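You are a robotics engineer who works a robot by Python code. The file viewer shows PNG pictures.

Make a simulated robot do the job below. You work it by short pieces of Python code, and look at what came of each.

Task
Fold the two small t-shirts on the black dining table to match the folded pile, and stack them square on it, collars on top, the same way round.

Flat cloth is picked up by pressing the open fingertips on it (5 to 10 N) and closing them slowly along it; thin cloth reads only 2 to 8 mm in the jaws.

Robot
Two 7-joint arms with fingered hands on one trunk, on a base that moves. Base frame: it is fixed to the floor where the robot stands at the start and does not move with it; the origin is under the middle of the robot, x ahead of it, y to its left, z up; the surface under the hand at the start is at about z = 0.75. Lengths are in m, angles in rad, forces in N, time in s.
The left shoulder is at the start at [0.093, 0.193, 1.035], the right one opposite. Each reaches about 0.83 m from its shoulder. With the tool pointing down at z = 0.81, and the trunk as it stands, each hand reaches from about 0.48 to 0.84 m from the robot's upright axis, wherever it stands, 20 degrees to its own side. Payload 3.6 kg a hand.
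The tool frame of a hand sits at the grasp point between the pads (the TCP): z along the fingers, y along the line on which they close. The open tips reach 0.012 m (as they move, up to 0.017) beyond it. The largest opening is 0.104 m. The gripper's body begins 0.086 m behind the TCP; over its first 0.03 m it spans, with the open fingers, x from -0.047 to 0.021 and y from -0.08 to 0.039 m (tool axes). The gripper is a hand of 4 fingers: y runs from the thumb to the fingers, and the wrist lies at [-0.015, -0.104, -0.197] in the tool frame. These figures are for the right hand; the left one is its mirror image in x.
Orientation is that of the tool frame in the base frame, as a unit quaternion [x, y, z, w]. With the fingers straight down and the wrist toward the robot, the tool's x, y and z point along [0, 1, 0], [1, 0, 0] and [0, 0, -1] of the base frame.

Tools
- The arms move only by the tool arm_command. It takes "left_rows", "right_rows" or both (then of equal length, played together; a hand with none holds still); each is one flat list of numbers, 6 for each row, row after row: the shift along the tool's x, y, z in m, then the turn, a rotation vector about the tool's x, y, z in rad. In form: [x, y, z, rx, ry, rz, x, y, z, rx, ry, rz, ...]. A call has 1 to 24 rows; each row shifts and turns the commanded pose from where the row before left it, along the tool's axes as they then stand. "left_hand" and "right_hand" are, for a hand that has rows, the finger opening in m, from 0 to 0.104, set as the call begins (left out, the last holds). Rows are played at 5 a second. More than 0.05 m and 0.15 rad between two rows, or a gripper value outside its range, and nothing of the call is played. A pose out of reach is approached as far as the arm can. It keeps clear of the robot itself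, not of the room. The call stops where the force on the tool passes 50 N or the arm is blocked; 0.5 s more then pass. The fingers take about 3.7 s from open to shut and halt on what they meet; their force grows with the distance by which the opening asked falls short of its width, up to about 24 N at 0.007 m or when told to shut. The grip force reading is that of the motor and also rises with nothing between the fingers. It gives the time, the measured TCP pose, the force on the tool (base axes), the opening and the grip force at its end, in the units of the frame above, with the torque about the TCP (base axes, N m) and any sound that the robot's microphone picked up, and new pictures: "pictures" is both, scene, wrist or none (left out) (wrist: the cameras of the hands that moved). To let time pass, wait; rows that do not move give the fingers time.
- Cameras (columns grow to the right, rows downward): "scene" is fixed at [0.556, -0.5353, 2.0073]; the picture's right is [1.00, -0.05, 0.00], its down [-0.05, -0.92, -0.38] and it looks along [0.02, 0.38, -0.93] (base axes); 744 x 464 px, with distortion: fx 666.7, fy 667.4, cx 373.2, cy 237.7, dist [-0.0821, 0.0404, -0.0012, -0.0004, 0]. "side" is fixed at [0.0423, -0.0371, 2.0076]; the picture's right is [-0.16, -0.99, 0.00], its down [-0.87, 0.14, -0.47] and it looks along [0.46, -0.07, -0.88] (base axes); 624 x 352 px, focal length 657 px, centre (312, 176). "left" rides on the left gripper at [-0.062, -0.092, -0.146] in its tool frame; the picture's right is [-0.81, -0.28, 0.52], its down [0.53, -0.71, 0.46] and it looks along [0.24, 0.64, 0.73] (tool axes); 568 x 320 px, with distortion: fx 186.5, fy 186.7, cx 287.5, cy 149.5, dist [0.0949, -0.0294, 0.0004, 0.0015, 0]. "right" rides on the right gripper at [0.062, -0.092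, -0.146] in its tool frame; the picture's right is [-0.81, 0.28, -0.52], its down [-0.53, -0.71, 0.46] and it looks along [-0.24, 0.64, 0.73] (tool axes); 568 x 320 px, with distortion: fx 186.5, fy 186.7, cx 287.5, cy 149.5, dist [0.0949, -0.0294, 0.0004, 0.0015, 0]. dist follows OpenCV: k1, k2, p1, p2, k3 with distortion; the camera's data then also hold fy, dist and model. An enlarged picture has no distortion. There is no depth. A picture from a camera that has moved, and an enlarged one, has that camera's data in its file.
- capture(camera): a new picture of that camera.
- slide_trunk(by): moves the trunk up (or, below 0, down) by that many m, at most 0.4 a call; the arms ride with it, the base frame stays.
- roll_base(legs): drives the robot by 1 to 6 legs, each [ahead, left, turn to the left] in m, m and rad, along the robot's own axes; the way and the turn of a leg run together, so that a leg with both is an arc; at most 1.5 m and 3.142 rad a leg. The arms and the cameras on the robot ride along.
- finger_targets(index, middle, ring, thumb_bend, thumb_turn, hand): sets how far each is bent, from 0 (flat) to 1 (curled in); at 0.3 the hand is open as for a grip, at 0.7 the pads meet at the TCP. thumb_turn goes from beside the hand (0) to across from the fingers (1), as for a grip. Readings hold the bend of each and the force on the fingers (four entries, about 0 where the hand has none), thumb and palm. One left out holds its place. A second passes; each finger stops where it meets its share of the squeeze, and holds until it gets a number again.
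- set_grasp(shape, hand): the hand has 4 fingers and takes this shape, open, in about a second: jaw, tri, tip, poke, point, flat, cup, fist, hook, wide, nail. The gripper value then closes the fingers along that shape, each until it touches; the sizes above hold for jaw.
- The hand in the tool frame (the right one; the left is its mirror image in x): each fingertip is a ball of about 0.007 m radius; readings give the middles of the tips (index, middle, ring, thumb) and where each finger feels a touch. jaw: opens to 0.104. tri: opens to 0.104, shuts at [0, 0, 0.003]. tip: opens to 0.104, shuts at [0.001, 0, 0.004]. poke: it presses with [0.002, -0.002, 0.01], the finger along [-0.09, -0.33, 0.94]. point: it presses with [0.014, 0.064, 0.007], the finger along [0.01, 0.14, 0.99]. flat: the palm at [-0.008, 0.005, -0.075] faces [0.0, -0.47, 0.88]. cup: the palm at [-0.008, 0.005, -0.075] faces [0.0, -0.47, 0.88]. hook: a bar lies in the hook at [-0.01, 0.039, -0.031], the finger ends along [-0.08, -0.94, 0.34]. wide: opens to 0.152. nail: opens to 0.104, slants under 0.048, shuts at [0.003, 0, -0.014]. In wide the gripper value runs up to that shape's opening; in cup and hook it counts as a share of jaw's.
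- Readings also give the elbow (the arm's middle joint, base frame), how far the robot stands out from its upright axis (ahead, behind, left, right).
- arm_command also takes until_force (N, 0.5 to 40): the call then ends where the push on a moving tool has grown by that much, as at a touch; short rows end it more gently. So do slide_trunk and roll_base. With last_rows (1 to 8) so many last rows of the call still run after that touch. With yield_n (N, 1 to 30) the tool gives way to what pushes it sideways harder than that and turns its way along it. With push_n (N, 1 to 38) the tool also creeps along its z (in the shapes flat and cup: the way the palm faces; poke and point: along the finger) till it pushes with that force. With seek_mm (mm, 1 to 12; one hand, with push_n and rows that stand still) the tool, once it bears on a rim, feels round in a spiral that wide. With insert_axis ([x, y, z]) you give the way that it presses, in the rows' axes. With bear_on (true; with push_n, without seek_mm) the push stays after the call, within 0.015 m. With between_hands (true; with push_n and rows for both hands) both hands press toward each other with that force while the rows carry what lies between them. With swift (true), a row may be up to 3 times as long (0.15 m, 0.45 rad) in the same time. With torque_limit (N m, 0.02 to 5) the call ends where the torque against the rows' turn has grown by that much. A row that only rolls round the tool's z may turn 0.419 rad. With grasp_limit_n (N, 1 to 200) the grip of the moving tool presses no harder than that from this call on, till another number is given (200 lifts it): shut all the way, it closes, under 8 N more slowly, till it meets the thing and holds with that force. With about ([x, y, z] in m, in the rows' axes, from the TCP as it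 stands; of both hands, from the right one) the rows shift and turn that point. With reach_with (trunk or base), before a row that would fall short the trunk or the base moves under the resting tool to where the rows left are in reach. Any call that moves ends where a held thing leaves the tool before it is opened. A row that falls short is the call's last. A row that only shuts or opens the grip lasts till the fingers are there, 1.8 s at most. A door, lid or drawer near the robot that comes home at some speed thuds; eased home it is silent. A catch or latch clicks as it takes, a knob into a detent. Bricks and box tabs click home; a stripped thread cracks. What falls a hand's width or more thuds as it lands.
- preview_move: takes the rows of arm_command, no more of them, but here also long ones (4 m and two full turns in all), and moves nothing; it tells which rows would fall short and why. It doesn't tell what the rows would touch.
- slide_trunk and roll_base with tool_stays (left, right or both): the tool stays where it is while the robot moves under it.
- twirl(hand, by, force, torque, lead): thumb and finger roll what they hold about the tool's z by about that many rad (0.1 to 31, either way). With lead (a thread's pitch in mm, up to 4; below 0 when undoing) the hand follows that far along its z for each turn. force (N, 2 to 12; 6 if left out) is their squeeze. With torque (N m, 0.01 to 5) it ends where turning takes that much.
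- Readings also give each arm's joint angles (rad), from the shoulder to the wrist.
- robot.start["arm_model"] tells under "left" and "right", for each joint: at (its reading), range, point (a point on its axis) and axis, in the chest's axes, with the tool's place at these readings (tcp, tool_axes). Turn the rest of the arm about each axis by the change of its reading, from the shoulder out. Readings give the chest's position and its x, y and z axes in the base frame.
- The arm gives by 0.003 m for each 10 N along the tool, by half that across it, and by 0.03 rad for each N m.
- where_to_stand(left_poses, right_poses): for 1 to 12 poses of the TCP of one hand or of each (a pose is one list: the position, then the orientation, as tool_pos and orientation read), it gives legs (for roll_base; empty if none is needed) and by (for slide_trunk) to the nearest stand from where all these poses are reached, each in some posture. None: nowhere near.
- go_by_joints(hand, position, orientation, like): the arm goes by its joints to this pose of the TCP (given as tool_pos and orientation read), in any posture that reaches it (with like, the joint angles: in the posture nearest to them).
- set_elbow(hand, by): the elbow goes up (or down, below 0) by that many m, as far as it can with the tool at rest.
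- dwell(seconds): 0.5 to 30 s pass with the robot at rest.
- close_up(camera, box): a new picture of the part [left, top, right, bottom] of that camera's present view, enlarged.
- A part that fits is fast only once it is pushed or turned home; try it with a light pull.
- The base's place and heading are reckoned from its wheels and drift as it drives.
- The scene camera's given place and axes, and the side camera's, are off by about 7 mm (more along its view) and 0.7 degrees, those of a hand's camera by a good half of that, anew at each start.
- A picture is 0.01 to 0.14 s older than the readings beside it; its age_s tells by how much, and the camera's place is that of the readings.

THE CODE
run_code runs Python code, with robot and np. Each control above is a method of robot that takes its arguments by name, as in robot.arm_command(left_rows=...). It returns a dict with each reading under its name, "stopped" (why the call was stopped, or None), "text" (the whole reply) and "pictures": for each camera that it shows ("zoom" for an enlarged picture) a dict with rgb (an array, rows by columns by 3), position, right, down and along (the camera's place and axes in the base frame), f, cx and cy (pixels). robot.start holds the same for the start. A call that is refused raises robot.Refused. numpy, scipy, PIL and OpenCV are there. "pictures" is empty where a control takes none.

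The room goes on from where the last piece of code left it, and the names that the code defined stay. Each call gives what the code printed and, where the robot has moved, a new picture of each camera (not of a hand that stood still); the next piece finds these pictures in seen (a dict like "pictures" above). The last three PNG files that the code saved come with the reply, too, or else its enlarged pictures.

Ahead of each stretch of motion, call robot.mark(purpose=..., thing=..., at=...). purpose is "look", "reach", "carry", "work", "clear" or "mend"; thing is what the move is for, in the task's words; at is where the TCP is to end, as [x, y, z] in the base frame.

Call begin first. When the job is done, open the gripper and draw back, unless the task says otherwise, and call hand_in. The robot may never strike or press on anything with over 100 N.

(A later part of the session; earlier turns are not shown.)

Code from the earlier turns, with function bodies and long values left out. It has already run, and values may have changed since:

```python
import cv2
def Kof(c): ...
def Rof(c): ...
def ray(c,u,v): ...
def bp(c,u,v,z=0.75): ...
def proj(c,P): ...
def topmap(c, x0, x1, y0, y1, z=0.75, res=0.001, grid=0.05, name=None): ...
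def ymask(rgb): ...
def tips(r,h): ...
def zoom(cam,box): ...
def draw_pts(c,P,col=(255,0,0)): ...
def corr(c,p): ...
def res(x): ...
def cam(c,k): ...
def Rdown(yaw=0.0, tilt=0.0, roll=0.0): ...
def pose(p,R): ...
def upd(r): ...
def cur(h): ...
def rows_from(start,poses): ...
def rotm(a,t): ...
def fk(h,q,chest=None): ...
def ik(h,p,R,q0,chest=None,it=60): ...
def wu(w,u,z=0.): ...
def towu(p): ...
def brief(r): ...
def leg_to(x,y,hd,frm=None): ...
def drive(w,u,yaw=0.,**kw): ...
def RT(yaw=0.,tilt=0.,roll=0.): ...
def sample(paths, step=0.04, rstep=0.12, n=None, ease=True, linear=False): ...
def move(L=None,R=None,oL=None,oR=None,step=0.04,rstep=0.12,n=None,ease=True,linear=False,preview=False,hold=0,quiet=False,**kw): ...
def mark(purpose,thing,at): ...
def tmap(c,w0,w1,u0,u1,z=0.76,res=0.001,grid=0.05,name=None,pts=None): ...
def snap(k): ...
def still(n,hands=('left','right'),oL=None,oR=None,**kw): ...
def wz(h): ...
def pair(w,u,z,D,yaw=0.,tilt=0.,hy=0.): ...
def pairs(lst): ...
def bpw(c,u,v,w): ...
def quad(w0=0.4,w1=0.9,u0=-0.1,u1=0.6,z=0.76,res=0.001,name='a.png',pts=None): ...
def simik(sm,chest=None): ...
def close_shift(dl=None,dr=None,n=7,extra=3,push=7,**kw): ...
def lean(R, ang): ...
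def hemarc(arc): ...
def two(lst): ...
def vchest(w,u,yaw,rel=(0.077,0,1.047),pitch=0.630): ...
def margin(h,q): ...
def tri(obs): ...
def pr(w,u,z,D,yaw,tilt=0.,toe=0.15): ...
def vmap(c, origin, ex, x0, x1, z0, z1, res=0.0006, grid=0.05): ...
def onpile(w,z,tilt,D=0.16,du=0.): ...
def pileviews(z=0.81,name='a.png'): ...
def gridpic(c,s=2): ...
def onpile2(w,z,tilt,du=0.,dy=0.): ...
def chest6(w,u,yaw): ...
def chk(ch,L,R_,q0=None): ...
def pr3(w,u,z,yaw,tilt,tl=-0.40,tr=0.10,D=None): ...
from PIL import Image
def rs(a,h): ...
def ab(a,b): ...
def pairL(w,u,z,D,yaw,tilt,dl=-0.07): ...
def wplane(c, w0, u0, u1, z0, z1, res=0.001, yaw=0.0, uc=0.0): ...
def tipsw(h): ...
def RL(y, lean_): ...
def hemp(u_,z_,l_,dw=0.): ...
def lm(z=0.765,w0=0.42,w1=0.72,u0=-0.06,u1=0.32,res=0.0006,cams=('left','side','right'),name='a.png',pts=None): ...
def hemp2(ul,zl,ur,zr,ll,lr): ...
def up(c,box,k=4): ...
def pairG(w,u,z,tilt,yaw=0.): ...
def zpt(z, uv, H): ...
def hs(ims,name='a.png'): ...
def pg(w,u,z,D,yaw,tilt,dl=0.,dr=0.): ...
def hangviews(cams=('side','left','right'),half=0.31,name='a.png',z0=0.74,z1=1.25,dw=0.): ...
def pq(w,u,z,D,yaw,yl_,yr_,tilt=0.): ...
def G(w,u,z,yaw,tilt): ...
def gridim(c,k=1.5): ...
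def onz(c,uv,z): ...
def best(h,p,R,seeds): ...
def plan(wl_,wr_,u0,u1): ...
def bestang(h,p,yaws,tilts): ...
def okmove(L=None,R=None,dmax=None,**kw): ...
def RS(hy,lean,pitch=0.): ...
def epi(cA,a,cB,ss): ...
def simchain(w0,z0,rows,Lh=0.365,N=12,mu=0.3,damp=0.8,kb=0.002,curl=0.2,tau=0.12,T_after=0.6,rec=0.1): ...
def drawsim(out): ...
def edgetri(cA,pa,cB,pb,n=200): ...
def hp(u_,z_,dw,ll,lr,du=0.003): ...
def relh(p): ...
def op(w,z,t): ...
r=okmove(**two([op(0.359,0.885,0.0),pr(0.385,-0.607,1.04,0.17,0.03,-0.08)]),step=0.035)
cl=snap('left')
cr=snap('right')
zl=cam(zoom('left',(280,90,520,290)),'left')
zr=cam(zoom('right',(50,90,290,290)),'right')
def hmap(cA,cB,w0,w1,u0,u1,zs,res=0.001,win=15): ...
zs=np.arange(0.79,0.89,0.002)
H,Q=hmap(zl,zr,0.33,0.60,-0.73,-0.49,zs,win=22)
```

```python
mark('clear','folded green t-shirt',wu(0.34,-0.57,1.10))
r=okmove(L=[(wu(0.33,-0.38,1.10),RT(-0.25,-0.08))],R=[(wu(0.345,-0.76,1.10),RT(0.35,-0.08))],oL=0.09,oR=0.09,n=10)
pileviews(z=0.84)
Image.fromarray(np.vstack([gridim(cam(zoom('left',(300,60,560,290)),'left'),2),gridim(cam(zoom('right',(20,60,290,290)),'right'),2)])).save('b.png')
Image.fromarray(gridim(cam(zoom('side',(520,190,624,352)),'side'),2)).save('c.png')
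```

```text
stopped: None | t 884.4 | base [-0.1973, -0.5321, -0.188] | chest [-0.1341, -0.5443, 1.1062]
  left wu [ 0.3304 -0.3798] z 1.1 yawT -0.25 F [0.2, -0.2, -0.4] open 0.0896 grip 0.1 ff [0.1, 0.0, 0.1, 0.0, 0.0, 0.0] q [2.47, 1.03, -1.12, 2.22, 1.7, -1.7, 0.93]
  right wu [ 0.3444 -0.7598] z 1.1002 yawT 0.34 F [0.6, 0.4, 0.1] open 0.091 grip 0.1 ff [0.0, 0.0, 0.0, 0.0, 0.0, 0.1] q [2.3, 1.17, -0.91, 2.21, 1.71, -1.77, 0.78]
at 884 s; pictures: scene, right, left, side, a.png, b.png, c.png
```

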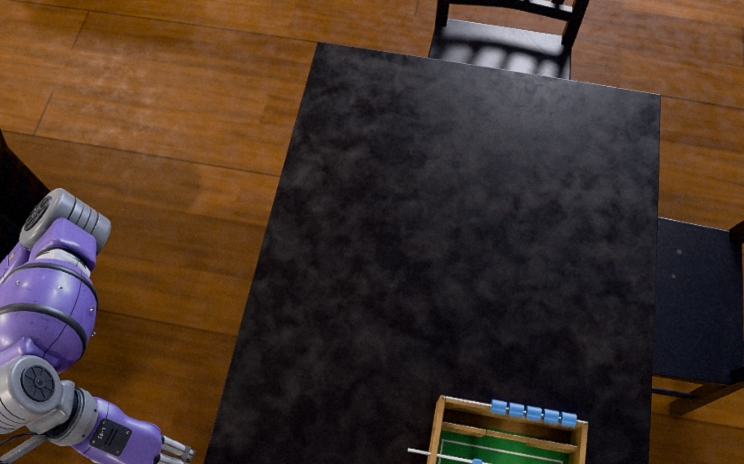

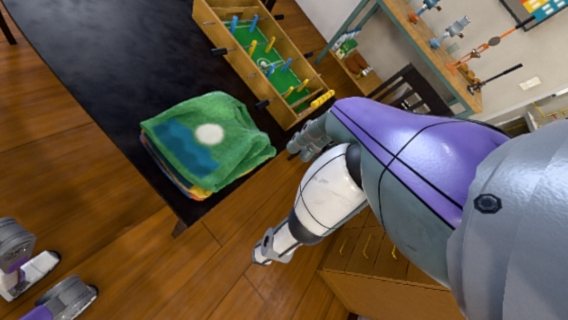

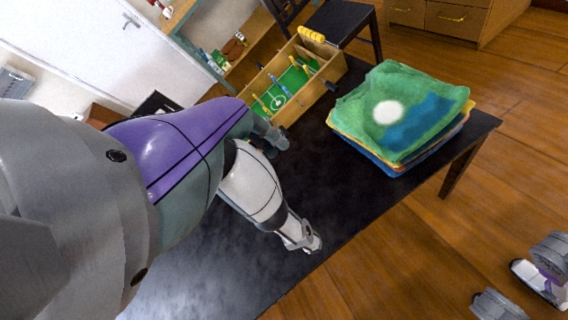

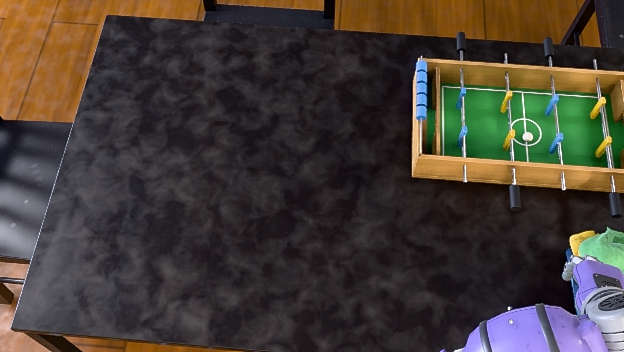

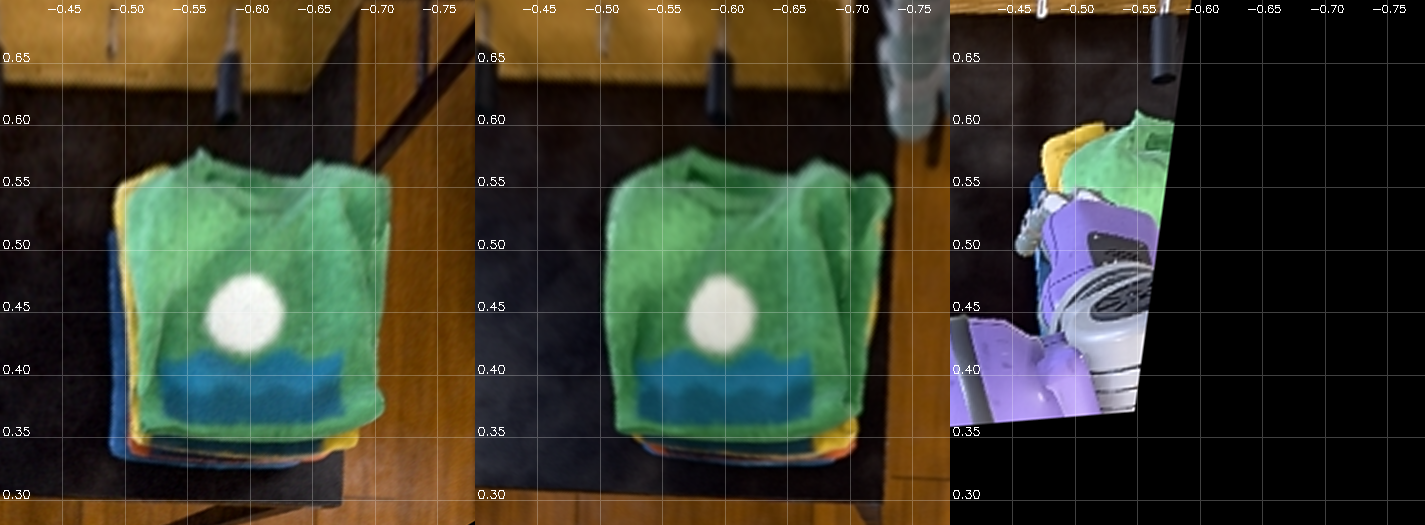

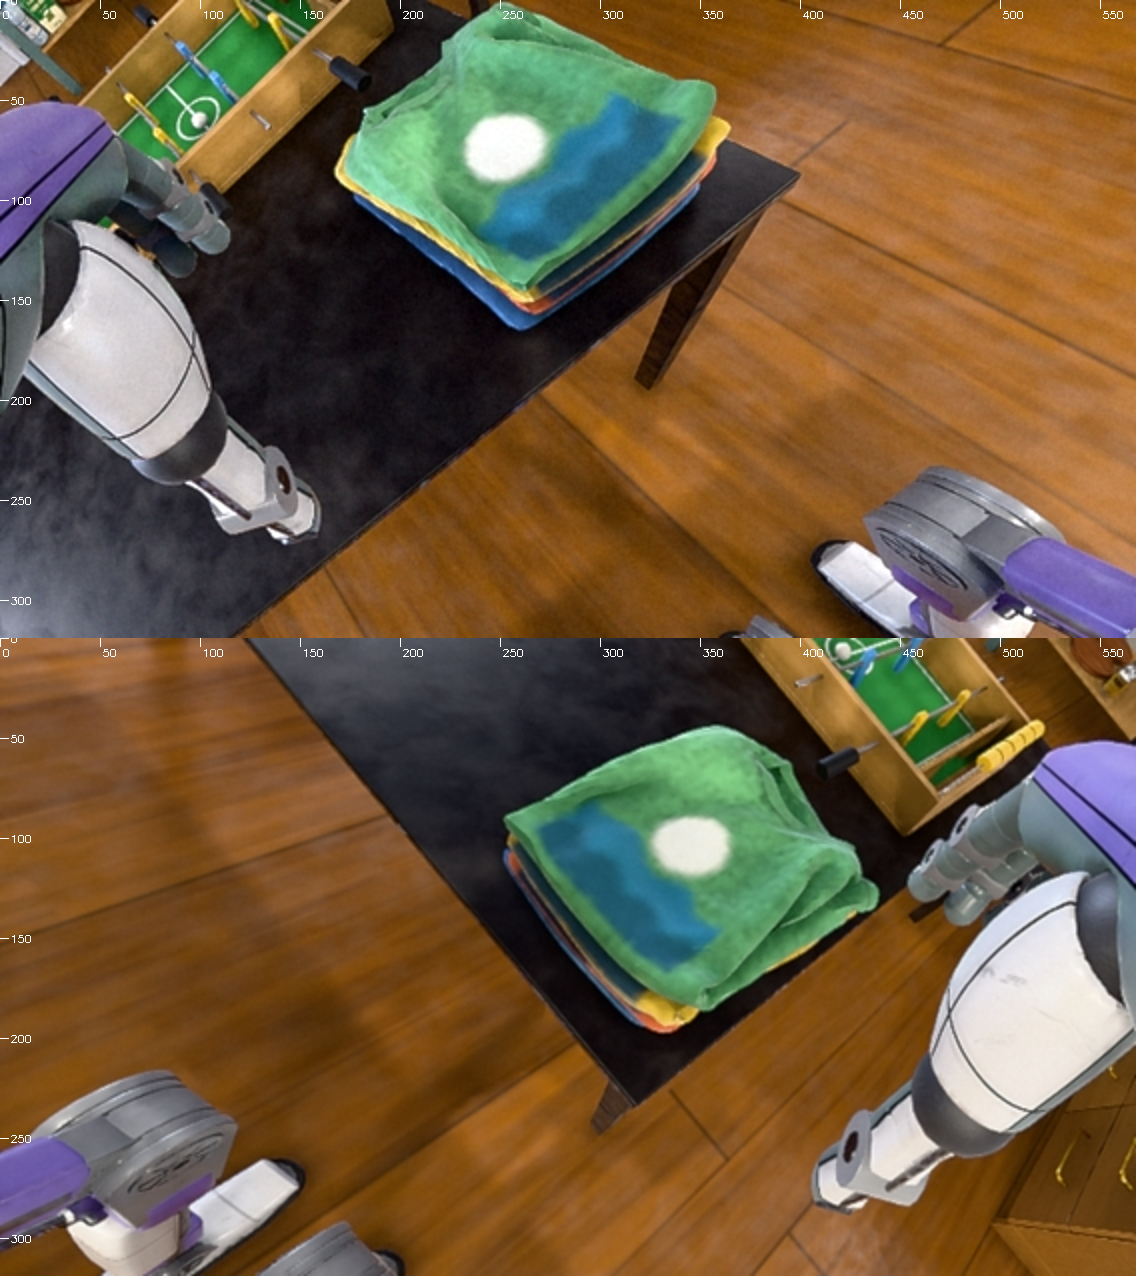

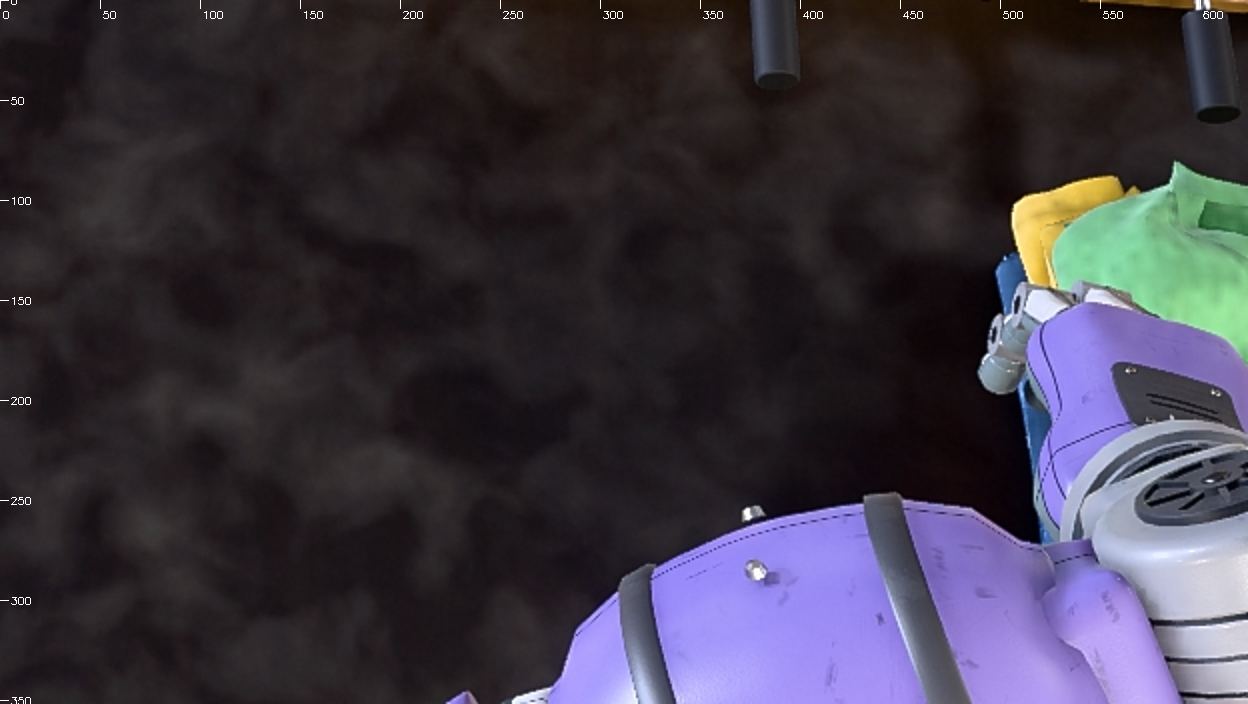

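Request:
hand_in()

```text
Handed in.
```

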